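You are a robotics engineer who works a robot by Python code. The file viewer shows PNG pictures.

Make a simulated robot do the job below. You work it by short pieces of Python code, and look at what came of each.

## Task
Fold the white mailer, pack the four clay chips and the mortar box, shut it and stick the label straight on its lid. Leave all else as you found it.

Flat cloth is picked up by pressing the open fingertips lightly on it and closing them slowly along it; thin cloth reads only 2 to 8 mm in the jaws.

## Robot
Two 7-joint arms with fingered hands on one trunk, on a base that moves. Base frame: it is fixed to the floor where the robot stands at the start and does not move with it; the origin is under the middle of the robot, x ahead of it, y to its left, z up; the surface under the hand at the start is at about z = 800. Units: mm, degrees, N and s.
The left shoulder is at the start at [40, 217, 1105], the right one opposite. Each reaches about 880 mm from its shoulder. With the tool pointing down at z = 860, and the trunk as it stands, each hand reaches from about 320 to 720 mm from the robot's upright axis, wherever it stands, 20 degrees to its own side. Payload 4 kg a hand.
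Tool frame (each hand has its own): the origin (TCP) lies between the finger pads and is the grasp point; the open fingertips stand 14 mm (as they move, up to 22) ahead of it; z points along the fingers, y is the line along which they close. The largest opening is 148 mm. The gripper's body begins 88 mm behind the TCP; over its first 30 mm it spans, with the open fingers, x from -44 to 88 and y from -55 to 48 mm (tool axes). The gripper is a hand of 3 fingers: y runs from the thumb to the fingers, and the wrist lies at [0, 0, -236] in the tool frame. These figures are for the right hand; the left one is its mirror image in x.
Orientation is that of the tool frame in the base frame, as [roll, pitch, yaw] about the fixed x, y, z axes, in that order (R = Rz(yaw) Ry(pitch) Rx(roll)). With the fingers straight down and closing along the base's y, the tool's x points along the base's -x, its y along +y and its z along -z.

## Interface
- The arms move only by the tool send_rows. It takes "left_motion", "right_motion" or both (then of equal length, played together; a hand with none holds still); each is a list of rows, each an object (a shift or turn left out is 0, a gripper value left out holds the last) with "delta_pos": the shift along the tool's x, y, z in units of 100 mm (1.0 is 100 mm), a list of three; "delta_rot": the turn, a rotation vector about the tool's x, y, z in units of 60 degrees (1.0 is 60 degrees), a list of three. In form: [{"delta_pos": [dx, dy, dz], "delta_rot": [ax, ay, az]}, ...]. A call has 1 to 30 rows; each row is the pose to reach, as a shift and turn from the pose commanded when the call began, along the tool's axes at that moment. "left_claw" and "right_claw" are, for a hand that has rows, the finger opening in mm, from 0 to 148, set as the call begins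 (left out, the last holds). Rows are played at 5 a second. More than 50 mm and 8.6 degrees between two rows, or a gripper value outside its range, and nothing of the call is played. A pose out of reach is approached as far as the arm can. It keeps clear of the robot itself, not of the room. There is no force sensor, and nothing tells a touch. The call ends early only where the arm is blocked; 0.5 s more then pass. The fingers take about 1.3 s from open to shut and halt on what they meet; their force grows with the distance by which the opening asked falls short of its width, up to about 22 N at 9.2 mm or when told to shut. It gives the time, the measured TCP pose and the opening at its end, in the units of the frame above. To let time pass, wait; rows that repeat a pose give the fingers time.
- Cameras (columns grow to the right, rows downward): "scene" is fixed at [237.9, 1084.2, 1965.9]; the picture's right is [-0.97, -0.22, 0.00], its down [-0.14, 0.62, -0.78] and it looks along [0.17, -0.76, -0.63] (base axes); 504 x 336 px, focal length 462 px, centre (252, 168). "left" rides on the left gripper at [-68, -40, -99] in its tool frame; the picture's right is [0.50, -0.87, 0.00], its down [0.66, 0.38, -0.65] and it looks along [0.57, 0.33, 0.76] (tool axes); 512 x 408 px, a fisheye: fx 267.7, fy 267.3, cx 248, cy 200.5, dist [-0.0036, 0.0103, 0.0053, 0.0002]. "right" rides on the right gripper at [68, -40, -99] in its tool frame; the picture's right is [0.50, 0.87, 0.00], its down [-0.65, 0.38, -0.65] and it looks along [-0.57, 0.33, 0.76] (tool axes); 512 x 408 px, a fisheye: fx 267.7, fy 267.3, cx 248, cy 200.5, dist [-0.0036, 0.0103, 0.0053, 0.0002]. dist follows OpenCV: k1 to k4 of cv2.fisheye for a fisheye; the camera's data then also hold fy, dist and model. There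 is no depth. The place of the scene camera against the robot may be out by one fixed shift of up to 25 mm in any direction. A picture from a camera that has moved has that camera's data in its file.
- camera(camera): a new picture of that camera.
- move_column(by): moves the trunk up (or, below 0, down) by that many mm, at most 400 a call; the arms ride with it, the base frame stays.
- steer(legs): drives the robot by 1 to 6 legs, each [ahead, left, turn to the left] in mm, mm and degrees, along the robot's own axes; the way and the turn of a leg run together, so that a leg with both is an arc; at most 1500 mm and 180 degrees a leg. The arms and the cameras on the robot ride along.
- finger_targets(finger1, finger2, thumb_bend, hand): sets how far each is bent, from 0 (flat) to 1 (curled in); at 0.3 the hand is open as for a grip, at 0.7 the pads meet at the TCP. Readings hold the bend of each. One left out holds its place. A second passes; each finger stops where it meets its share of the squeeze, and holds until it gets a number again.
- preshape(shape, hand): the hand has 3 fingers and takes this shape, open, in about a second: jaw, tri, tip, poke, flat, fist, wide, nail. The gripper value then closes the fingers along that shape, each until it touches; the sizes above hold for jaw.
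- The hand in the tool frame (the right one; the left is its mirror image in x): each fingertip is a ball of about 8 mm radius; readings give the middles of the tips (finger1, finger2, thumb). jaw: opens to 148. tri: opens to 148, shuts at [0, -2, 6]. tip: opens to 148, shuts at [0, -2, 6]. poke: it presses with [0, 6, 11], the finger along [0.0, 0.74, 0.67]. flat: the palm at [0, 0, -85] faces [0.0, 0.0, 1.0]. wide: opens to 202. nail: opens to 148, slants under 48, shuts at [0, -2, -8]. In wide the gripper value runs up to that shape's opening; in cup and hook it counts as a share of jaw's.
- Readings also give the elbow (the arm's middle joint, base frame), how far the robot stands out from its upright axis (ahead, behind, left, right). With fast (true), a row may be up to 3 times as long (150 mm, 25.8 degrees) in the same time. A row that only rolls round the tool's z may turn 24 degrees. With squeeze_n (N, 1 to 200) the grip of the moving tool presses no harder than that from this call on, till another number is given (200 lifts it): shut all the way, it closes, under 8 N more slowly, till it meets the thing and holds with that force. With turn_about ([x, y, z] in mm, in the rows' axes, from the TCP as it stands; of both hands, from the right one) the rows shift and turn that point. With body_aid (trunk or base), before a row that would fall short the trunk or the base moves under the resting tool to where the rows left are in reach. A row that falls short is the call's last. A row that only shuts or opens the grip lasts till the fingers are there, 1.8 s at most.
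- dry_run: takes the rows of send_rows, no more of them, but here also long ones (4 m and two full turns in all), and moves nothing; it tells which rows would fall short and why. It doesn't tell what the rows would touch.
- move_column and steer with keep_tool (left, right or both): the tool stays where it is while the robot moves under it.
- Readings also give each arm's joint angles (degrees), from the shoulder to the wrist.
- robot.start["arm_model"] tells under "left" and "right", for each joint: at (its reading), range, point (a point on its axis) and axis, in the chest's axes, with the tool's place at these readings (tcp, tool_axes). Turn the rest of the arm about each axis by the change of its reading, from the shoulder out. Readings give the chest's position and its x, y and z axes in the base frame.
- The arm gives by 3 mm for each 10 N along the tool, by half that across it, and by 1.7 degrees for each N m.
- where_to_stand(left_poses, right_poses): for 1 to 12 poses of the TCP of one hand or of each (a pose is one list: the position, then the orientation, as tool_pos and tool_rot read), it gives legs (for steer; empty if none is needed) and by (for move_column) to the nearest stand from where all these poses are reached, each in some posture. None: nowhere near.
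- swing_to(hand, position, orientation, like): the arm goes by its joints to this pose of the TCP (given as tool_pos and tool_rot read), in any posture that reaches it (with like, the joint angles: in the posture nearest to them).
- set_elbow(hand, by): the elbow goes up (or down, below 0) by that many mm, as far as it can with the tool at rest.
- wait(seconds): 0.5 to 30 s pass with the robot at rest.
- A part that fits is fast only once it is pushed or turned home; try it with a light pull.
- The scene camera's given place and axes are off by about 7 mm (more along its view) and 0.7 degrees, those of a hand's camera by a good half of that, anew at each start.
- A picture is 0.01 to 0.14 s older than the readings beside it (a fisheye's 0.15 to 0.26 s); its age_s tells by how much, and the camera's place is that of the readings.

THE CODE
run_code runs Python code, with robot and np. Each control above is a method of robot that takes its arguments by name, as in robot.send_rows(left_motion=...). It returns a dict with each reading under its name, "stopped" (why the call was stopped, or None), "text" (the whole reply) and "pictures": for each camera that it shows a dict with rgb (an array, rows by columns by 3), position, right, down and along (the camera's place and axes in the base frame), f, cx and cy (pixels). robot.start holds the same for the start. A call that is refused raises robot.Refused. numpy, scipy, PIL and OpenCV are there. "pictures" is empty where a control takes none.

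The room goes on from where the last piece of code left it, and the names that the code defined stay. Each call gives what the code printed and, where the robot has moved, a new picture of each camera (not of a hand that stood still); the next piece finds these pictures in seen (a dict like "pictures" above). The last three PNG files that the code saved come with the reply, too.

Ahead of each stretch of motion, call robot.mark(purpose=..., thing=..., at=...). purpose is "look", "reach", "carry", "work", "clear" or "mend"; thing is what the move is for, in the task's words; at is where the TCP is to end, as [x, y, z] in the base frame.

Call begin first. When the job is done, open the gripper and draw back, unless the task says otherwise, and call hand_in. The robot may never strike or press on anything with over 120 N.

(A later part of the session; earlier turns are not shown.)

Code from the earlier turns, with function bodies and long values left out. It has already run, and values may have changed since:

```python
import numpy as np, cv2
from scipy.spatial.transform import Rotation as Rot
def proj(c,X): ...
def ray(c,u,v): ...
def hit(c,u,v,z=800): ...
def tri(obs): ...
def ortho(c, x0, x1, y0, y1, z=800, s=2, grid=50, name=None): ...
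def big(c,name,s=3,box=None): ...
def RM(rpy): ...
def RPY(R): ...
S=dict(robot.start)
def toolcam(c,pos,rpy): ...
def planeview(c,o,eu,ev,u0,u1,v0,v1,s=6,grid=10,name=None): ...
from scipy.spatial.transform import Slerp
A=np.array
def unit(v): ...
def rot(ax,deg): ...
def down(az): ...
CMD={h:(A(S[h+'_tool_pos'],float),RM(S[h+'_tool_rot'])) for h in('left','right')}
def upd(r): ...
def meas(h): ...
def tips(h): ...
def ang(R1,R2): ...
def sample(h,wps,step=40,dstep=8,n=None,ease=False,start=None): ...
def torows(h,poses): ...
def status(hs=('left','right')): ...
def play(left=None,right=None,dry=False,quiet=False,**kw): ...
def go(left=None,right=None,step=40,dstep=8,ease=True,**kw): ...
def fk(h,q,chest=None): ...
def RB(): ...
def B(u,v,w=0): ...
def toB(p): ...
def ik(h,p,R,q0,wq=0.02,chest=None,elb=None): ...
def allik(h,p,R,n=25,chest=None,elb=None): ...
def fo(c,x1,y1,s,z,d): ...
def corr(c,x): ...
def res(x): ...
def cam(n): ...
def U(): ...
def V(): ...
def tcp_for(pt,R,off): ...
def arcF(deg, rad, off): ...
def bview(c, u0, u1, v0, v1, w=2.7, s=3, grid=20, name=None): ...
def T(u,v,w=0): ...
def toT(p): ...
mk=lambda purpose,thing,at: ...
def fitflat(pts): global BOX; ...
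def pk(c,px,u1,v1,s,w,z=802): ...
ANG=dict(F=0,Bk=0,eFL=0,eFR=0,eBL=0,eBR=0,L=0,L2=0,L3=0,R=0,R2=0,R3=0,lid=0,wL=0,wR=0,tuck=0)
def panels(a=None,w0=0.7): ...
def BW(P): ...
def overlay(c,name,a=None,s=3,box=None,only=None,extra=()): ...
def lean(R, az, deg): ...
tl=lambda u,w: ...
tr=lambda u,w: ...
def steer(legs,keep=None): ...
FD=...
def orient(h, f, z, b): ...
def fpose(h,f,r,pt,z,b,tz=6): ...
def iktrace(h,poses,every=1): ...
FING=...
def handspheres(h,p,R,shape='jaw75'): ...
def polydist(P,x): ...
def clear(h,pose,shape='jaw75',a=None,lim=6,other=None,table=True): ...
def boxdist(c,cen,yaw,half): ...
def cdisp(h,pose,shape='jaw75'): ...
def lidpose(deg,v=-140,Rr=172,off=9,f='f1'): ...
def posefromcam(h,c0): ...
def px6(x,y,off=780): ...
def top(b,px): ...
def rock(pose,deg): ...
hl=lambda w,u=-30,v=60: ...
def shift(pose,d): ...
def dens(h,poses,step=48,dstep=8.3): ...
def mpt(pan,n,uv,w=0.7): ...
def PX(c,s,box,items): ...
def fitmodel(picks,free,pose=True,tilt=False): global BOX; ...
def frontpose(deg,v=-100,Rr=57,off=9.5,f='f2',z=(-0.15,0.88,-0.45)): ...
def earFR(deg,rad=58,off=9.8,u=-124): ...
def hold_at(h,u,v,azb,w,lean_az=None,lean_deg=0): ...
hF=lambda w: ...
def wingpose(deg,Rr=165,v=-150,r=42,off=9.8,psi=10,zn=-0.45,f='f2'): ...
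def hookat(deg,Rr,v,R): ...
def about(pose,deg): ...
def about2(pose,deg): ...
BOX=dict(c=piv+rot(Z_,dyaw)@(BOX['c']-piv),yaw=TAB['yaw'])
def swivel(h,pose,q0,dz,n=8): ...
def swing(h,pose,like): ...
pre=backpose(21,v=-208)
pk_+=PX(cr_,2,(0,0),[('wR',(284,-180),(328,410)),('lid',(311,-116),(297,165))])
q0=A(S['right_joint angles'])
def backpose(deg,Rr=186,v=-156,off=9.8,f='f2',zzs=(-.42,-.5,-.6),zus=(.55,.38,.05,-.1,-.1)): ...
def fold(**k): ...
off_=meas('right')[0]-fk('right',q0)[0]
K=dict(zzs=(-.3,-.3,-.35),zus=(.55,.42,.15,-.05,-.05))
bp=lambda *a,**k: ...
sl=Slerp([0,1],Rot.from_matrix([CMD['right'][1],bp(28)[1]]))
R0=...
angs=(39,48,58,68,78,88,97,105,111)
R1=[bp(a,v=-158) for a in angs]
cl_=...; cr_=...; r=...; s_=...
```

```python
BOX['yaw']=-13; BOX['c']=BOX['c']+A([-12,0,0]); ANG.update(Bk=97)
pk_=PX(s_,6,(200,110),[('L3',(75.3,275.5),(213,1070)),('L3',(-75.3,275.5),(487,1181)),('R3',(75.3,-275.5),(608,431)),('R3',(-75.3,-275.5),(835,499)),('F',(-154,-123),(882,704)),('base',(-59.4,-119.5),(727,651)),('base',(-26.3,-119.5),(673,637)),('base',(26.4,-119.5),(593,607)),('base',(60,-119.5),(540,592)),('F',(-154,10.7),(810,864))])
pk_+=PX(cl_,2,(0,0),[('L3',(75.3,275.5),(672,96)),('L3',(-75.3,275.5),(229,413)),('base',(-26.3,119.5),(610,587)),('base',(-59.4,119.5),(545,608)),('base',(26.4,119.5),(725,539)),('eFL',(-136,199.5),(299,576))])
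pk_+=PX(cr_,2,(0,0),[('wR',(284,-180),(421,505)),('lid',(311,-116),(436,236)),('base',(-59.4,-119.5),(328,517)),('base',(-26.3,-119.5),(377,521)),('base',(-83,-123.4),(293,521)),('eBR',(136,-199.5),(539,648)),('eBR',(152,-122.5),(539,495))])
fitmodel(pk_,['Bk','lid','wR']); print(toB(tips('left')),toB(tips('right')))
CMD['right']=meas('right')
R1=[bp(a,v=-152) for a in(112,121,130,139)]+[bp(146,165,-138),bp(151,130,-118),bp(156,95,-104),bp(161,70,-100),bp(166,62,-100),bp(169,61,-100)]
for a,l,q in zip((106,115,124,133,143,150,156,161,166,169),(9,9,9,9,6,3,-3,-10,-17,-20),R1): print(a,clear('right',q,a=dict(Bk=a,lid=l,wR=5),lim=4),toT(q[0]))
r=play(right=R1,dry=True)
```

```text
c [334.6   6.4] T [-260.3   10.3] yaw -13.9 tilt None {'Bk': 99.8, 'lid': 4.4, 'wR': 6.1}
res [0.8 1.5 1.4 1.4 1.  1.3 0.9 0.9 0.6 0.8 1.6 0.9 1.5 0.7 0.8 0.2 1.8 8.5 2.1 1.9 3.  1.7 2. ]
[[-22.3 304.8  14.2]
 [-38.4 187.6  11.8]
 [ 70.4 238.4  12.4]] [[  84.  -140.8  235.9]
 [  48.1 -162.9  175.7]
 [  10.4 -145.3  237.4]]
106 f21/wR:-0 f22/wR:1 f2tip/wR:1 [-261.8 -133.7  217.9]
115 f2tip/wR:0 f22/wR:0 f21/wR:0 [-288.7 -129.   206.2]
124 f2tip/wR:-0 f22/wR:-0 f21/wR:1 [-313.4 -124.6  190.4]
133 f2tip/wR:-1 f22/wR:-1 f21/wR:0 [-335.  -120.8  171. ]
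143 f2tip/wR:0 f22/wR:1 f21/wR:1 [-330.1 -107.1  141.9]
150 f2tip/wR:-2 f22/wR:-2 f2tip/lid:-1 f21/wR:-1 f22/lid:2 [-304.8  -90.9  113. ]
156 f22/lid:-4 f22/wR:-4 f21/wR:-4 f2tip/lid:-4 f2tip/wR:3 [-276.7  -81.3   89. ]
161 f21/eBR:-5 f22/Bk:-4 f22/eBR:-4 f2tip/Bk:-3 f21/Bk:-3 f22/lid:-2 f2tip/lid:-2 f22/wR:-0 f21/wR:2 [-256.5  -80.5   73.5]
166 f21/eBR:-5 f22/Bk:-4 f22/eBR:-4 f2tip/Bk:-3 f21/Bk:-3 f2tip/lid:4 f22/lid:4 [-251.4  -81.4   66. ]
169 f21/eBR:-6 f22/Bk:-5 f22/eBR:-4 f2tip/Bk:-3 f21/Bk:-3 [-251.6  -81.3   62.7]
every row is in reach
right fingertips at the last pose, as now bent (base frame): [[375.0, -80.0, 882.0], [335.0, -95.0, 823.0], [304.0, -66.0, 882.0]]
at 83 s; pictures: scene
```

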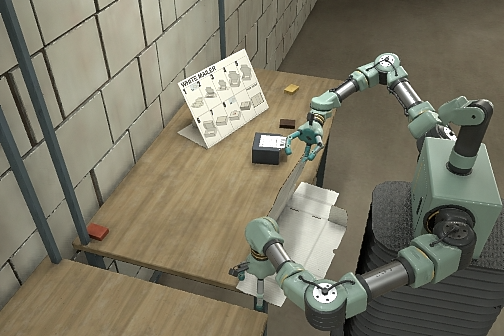

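```python
r=play(right=dens('right',R1[:5])); print(toB(tips('right'))); status(['left'])
ANG.update(Bk=141,lid=6,wR=8)
cl_=cam('left'); cr_=cam('right'); s_=cam('scene'); overlay(cl_,'a.png',s=2); overlay(cr_,'b.png',s=2); overlay(s_,'c.png',s=6,box=(200,110,370,320))
```

```text
["right joints allow a turn about the tool's z of: [180.0, -170.0]"]
right pos [ 253.9 -101.1  941.8] err [-1.7  4.  -0.1] angerr 0.3 open 68.5 bend [0.52, 0.54, 0.49] q [116.3, 63.9, -141.8, 132.2, -156.7, -16.0, -1.5] elb [81.6, -525.6, 1162.4]
[[ -16.5 -110.   159.4]
 [ -53.5 -133.9  103.8]
 [ -90.1 -114.4  160.5]]
left pos [397.  244.  818.2] err [ 0.4 -1.  13.7] angerr 1.8 open 117.4 bend [0.4, 0.36, 0.38] q [83.2, 41.0, -88.7, 94.4, -130.3, 106.9, -1.0] elb [205.9, 442.3, 1071.1]
at 84 s; pictures: scene, right, a.png, b.png, c.png
```

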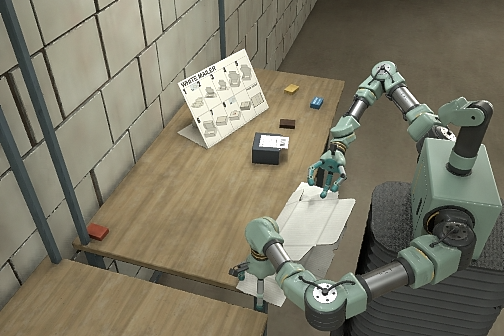

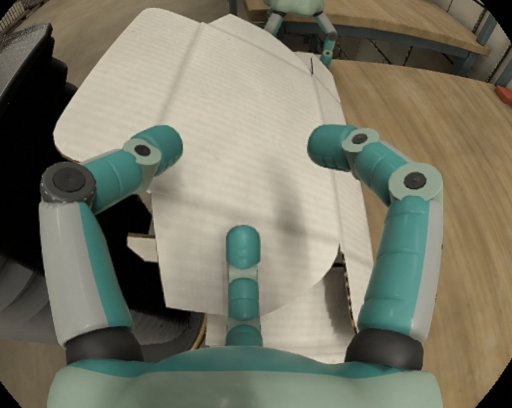

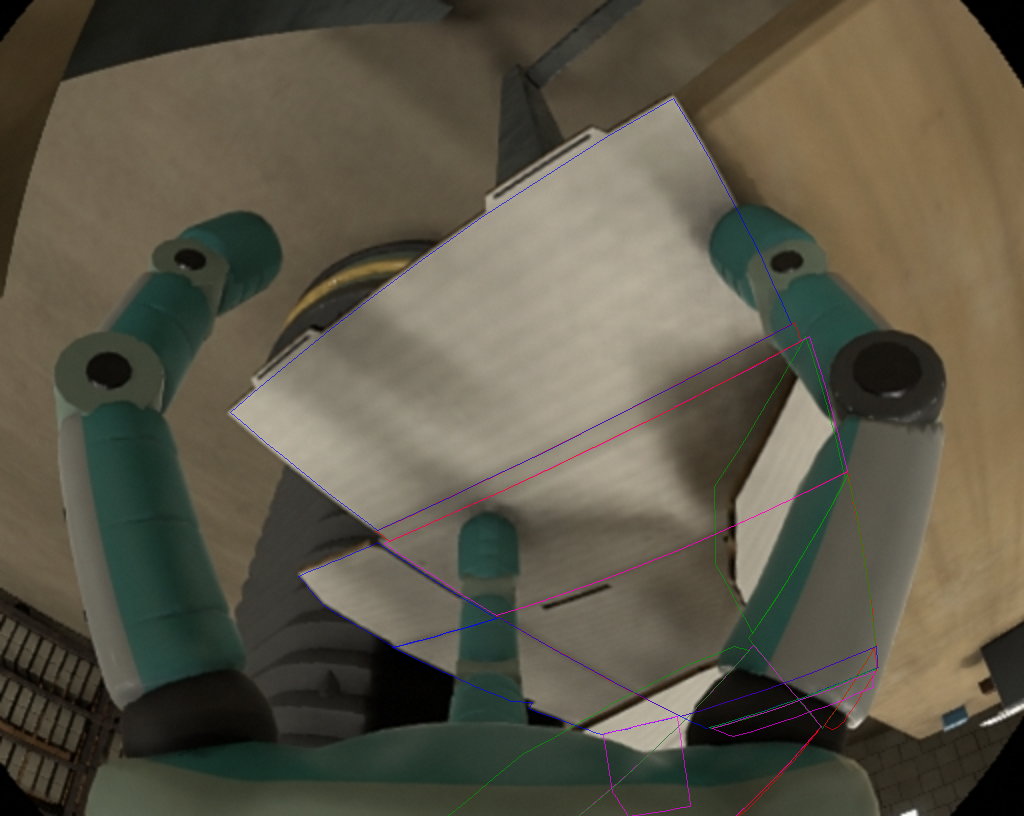

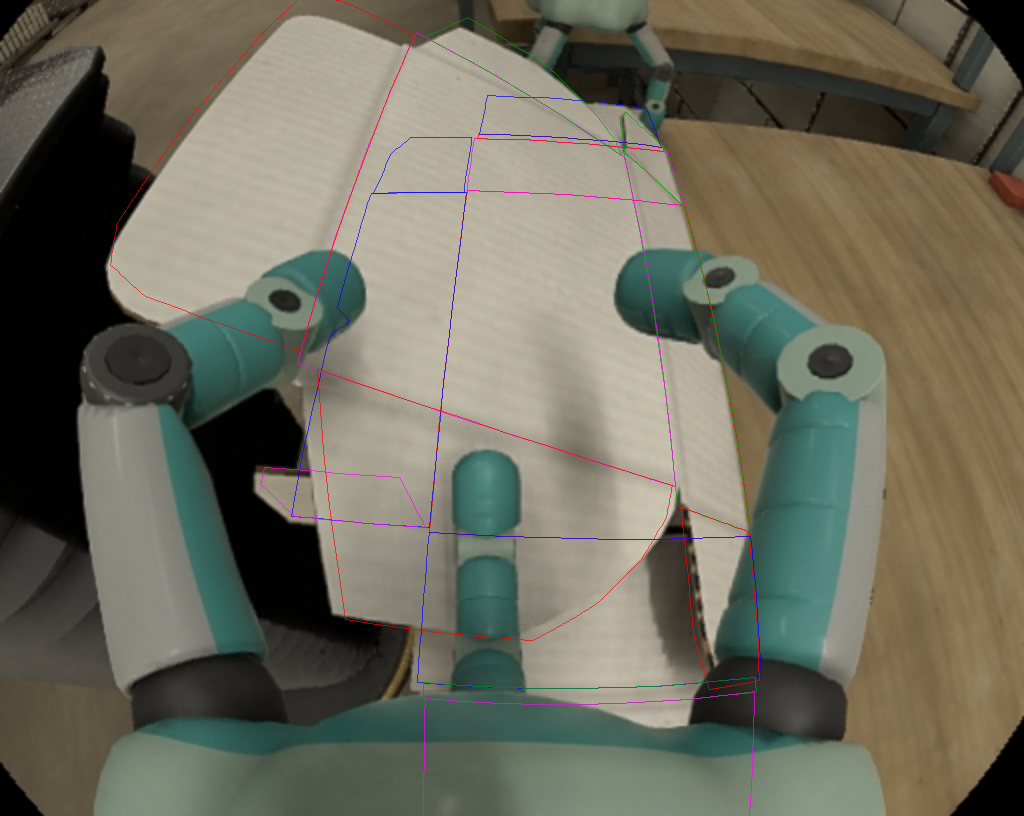

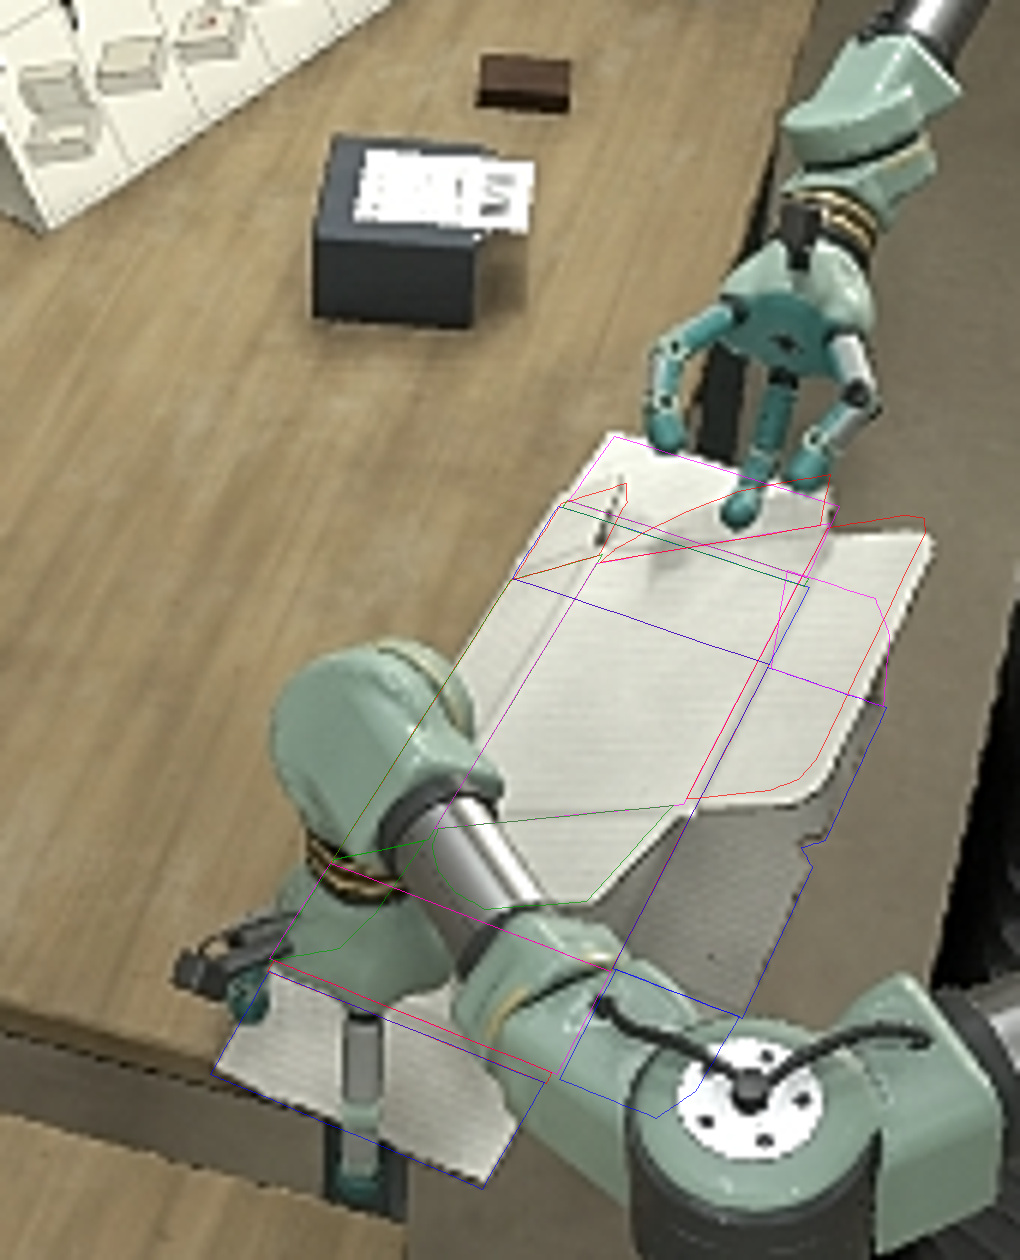

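```python
import inspect
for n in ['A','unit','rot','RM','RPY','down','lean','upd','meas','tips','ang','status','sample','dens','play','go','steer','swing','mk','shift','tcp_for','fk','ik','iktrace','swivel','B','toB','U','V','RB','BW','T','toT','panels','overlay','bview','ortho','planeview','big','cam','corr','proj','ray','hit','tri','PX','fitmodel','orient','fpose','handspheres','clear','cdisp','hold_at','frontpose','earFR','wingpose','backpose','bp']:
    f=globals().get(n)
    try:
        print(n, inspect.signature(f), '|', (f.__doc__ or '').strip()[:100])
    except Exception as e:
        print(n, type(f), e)
print(BOX, ANG)
print(FD); print(FING)
print(CMD)
status()
```

```text
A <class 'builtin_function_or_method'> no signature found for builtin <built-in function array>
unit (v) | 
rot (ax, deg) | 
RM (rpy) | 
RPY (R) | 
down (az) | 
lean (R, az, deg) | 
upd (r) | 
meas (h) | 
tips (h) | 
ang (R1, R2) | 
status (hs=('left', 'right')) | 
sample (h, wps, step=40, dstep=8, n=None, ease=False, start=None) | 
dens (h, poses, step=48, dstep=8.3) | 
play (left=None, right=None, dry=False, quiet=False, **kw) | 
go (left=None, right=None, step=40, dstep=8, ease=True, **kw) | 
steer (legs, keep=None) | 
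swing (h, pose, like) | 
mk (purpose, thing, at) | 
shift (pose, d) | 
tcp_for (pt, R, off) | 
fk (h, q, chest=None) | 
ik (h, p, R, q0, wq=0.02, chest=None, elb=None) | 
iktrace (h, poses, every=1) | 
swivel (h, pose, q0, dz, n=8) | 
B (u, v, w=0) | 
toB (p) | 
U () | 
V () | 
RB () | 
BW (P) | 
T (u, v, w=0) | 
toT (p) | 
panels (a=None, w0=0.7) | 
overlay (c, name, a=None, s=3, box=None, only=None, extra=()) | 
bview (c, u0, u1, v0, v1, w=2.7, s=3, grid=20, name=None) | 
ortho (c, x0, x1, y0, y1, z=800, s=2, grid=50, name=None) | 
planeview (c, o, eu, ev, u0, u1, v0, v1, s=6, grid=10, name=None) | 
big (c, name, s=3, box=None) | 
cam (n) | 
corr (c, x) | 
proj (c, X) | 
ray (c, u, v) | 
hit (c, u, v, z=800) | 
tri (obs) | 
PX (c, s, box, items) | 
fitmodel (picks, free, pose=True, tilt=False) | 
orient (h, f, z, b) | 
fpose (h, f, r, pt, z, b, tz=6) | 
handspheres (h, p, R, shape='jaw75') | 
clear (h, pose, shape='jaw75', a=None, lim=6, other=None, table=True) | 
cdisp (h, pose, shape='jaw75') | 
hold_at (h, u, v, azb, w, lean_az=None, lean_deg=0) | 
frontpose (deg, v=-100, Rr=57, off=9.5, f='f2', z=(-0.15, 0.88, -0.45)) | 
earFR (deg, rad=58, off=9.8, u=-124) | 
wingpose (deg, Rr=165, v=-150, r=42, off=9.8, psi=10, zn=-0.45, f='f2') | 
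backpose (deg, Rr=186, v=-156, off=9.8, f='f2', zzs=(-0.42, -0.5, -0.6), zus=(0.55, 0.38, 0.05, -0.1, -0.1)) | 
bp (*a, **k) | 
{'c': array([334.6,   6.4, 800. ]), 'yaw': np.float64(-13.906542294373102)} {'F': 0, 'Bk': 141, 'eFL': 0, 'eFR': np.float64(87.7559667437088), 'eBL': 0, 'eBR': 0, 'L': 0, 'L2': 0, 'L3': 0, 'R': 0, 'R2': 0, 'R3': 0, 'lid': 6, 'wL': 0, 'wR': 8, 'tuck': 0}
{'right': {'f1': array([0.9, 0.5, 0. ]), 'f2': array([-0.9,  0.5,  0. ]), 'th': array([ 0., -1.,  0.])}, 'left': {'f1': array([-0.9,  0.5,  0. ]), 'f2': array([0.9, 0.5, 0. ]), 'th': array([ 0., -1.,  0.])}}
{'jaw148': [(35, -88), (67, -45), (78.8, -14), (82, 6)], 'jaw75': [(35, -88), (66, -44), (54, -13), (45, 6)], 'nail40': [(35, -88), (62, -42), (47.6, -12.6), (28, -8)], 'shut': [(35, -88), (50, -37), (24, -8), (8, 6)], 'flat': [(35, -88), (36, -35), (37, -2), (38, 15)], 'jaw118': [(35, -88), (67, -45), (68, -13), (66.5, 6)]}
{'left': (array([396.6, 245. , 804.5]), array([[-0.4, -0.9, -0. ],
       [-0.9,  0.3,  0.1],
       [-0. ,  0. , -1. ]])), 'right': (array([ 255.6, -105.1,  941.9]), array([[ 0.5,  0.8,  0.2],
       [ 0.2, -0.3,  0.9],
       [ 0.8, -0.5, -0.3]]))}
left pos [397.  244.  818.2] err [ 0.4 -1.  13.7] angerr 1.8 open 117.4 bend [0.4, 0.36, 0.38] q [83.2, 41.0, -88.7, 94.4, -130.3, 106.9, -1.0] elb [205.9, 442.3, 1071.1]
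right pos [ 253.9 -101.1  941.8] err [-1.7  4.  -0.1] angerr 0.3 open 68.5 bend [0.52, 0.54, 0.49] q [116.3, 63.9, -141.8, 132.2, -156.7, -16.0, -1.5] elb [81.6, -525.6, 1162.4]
at 84 s; pictures: none, as the robot has not moved
```

```python
cs=cam('scene'); cl=cam('left'); cr=cam('right')
big(cs,'s.png',3)
overlay(cl,'l.png',s=2); overlay(cr,'r.png',s=2)
for p in R1: print(np.round(p[0],1), np.round(toB(p[0]),1), np.round(RPY(p[1]),0))
print(S.keys() if hasattr(S,'keys') else S)
```

```text
[ 321.6 -137.1 1017.9] [  21.8 -142.4  217.9] [-124.  -55.   13.]
[ 295.2 -130.2 1006.2] [  -5.4 -142.1  206.2] [-125.  -55.   16.]
[ 270.9 -123.9  990.4] [ -30.6 -141.8  190.4] [-125.  -55.   19.]
[ 249.7 -118.3  971. ] [ -52.5 -141.5  171. ] [-126.  -55.   20.]
[ 255.6 -105.1  941.9] [ -49.9 -127.2  141.9] [-126.  -54.   20.]
[282.2 -90.9 913. ] [ -27.5 -107.1  113. ] [-127.  -54.   20.]
[310.9 -83.6 889. ] [ -1.4 -93.1  89. ] [-127.  -54.   20.]
[331.1 -84.5 873.5] [ 18.4 -89.1  73.5] [-127.  -54.   20.]
[336.2 -85.7 866. ] [ 23.6 -89.1  66. ] [-127.  -54.   20.]
[336.  -85.7 862.7] [ 23.4 -89.1  62.7] [-127.  -54.   20.]
dict_keys(['stopped', 'text', 't', 'left_tool_pos', 'left_tool_rot', 'left_opening', 'left_shape', 'left_bend', 'left_fingertips', 'left_joint angles', 'left_elbow', 'right_tool_pos', 'right_tool_rot', 'right_opening', 'right_shape', 'right_bend', 'right_fingertips', 'right_joint angles', 'right_elbow', 'trunk travel left (down, up)', 'robot x, y, heading', 'stands out', 'chest position', 'chest axes', 'pictures', 'arm_model', "left joints allow a turn about the tool's z of", "right joints allow a turn about the tool's z of"])
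at 84 s; pictures: s.png, l.png, r.png
```

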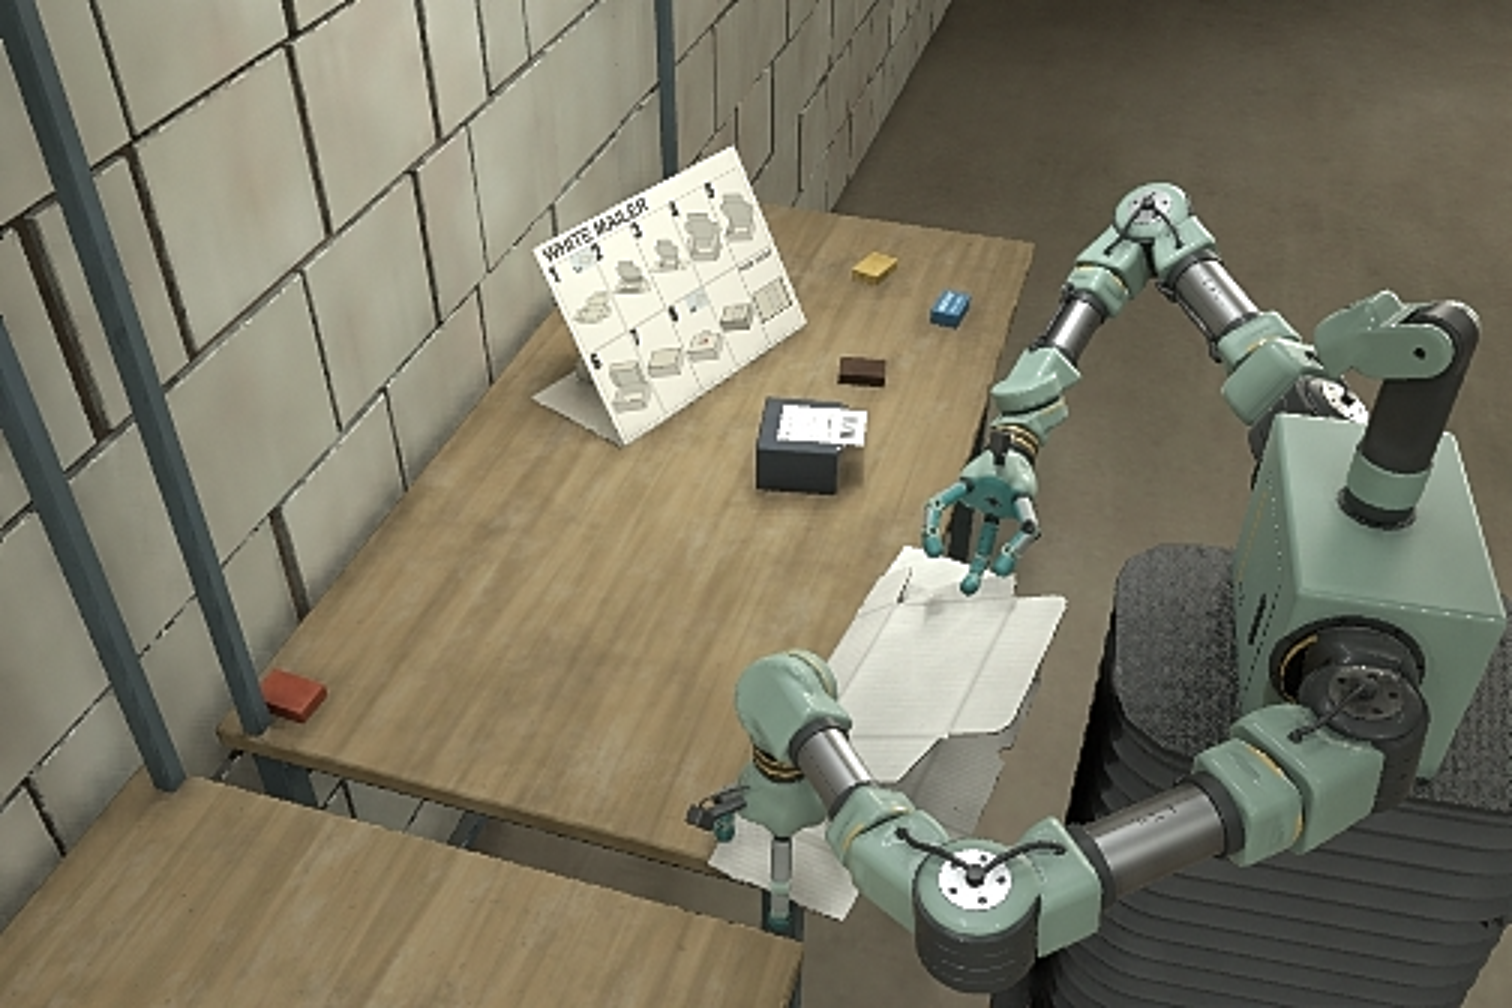

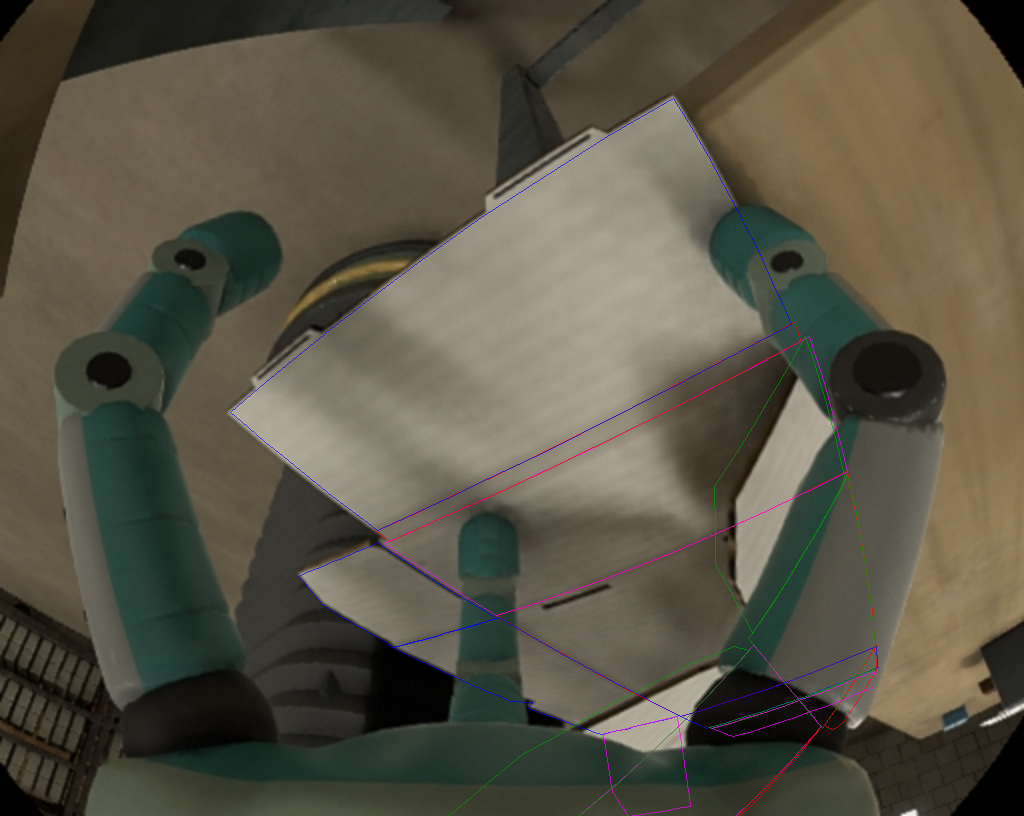

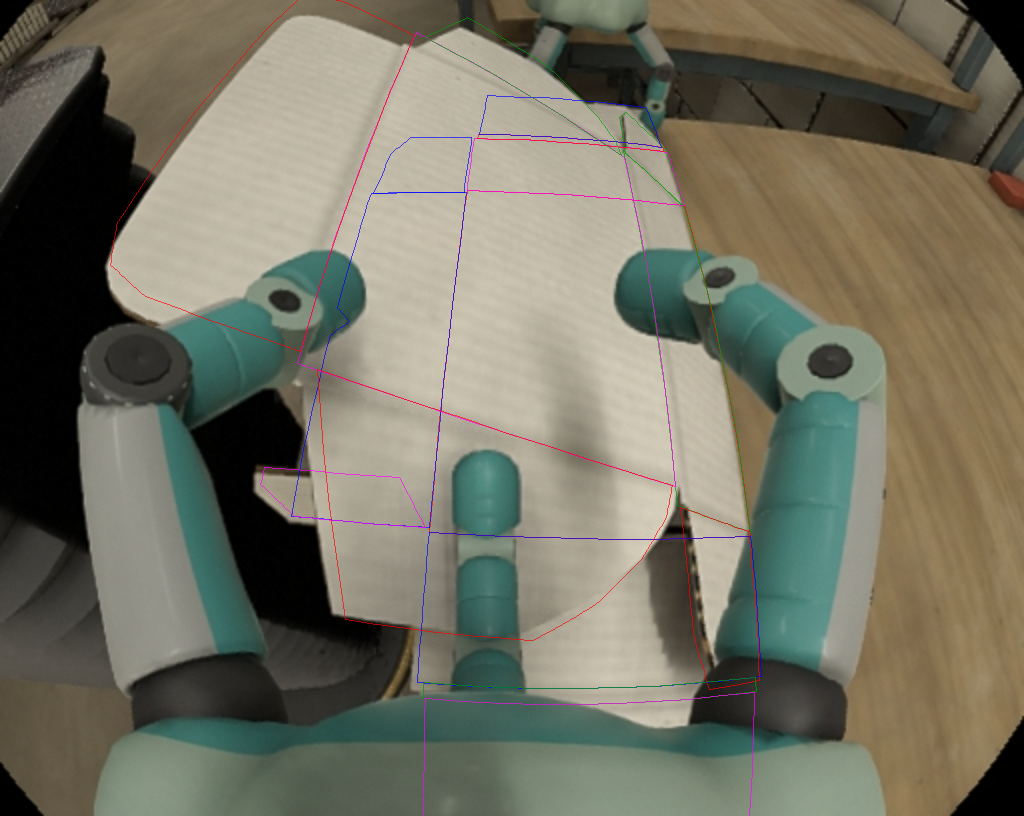

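```python
mk('work','back wall of the mailer',R1[-1][0])
ps=dens('right',R1[5:8])
print(len(ps))
r=play(right=ps,dry=True)
r=play(right=ps)
status()
cs=cam('scene'); cl=cam('left'); cr=cam('right')
a=dict(ANG); a['Bk']=160; a['lid']=-10
big(cs,'s.png',5,box=(200,130,400,320))
overlay(cl,'l.png',a,s=2); overlay(cr,'r.png',a,s=2)
print({k:np.round(toB(v),1) for k,v in tips('right').items()} if isinstance(tips('right'),dict) else np.round([toB(v) for v in tips('right')],1))
```

```text
3
every row is in reach
right fingertips at the last pose, as now bent (base frame): [[370.0, -79.0, 893.0], [330.0, -93.0, 837.0], [299.0, -65.0, 893.0]]
["right joints allow a turn about the tool's z of: [200.0, -170.0]"]
right pos [325.6 -89.7 883.5] err [-5.5 -5.2 10. ] angerr 1.2 open 54.8 bend [0.52, 0.71, 0.49] q [102.5, 52.9, -134.9, 113.9, -148.4, -24.2, -5.5] elb [149.6, -485.6, 1133.6]
left pos [395.8 246.7 817.7] err [-0.8  1.7 13.2] angerr 1.6 open 118.1 bend [0.39, 0.38, 0.38] q [83.3, 41.0, -88.7, 93.1, -129.7, 107.0, -2.3] elb [201.9, 443.7, 1067.2]
right pos [325.6 -89.7 883.5] err [-5.5 -5.2 10. ] angerr 1.2 open 54.8 bend [0.52, 0.71, 0.49] q [102.5, 52.9, -134.9, 113.9, -148.4, -24.2, -5.5] elb [149.6, -485.6, 1133.6]
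[[  50.5  -81.3  100.6]
 [   2.2 -107.9   72.6]
 [ -23.1  -85.8  102.3]]
at 87 s; pictures: scene, right, left, s.png, l.png, r.png
```

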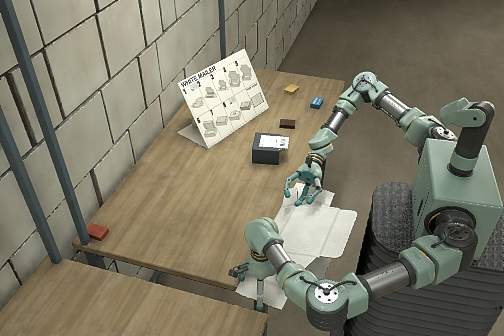

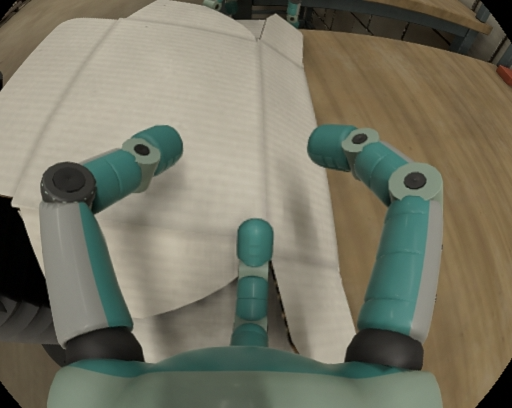

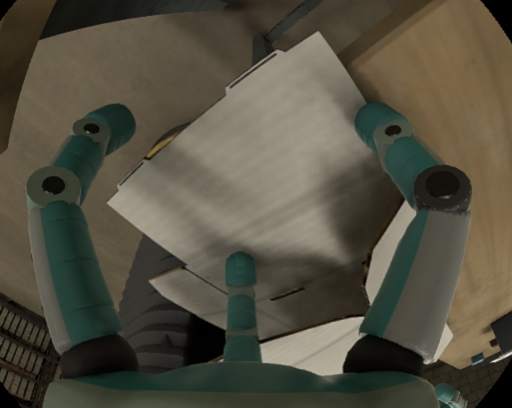

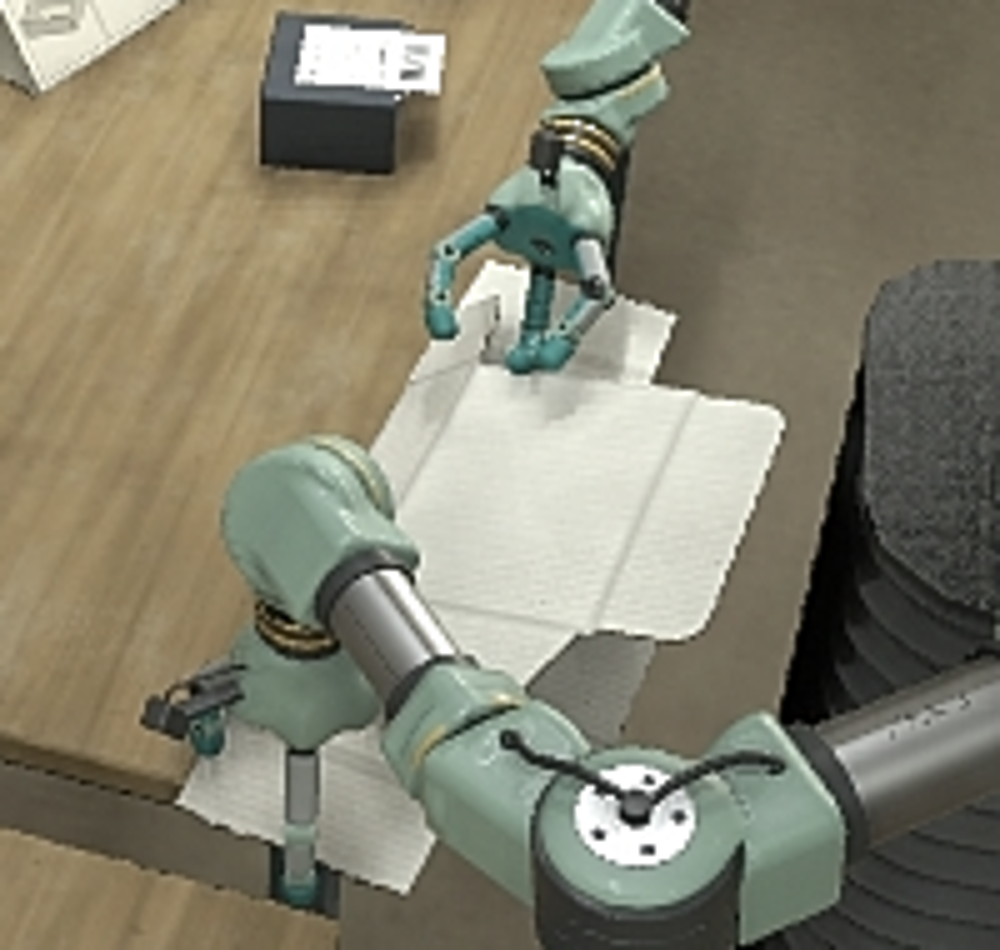

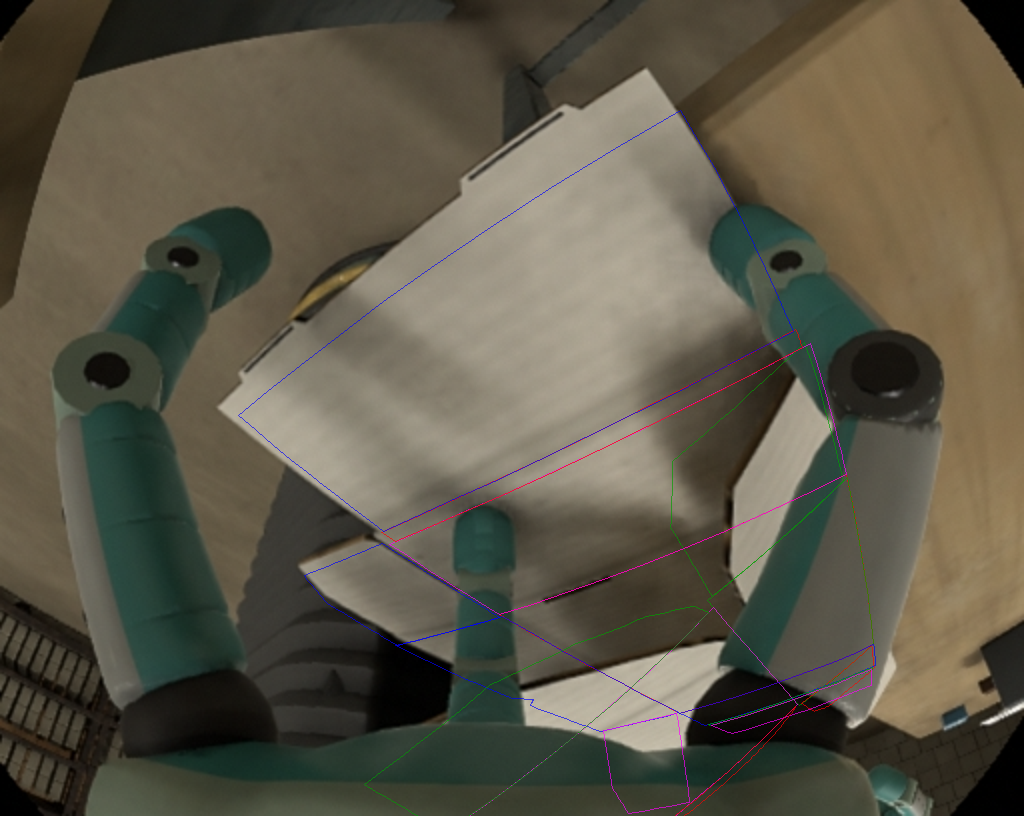

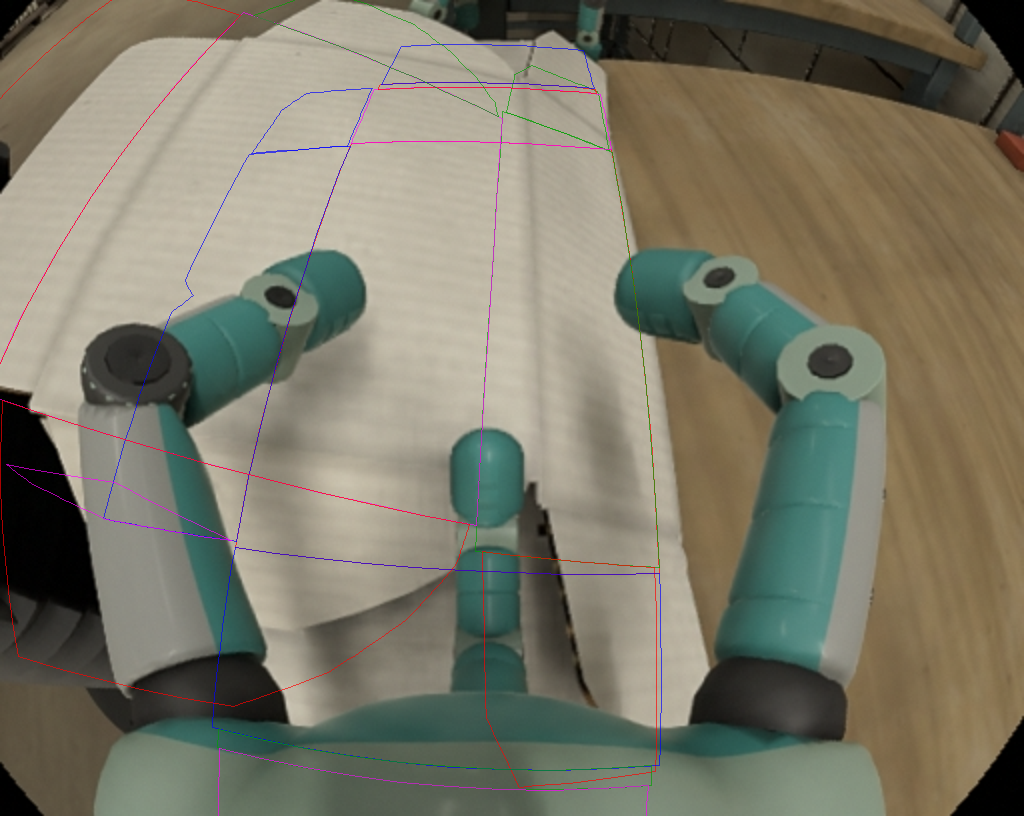

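```python
big(cr,'r.png',3); big(cl,'l.png',3)
big(cs,'s.png',8,box=(240,170,370,310))
P=panels()
for k,v in P.items(): print(k, np.round(v,0).tolist() if not isinstance(v,(tuple,dict)) else type(v))
```

```text
base <class 'tuple'>
F <class 'tuple'>
Bk <class 'tuple'>
lid <class 'tuple'>
tuck <class 'tuple'>
eFL <class 'tuple'>
eBL <class 'tuple'>
L <class 'tuple'>
L2 <class 'tuple'>
L3 <class 'tuple'>
wL <class 'tuple'>
eFR <class 'tuple'>
eBR <class 'tuple'>
R <class 'tuple'>
R2 <class 'tuple'>
R3 <class 'tuple'>
wR <class 'tuple'>
at 87 s; pictures: r.png, l.png, s.png
```

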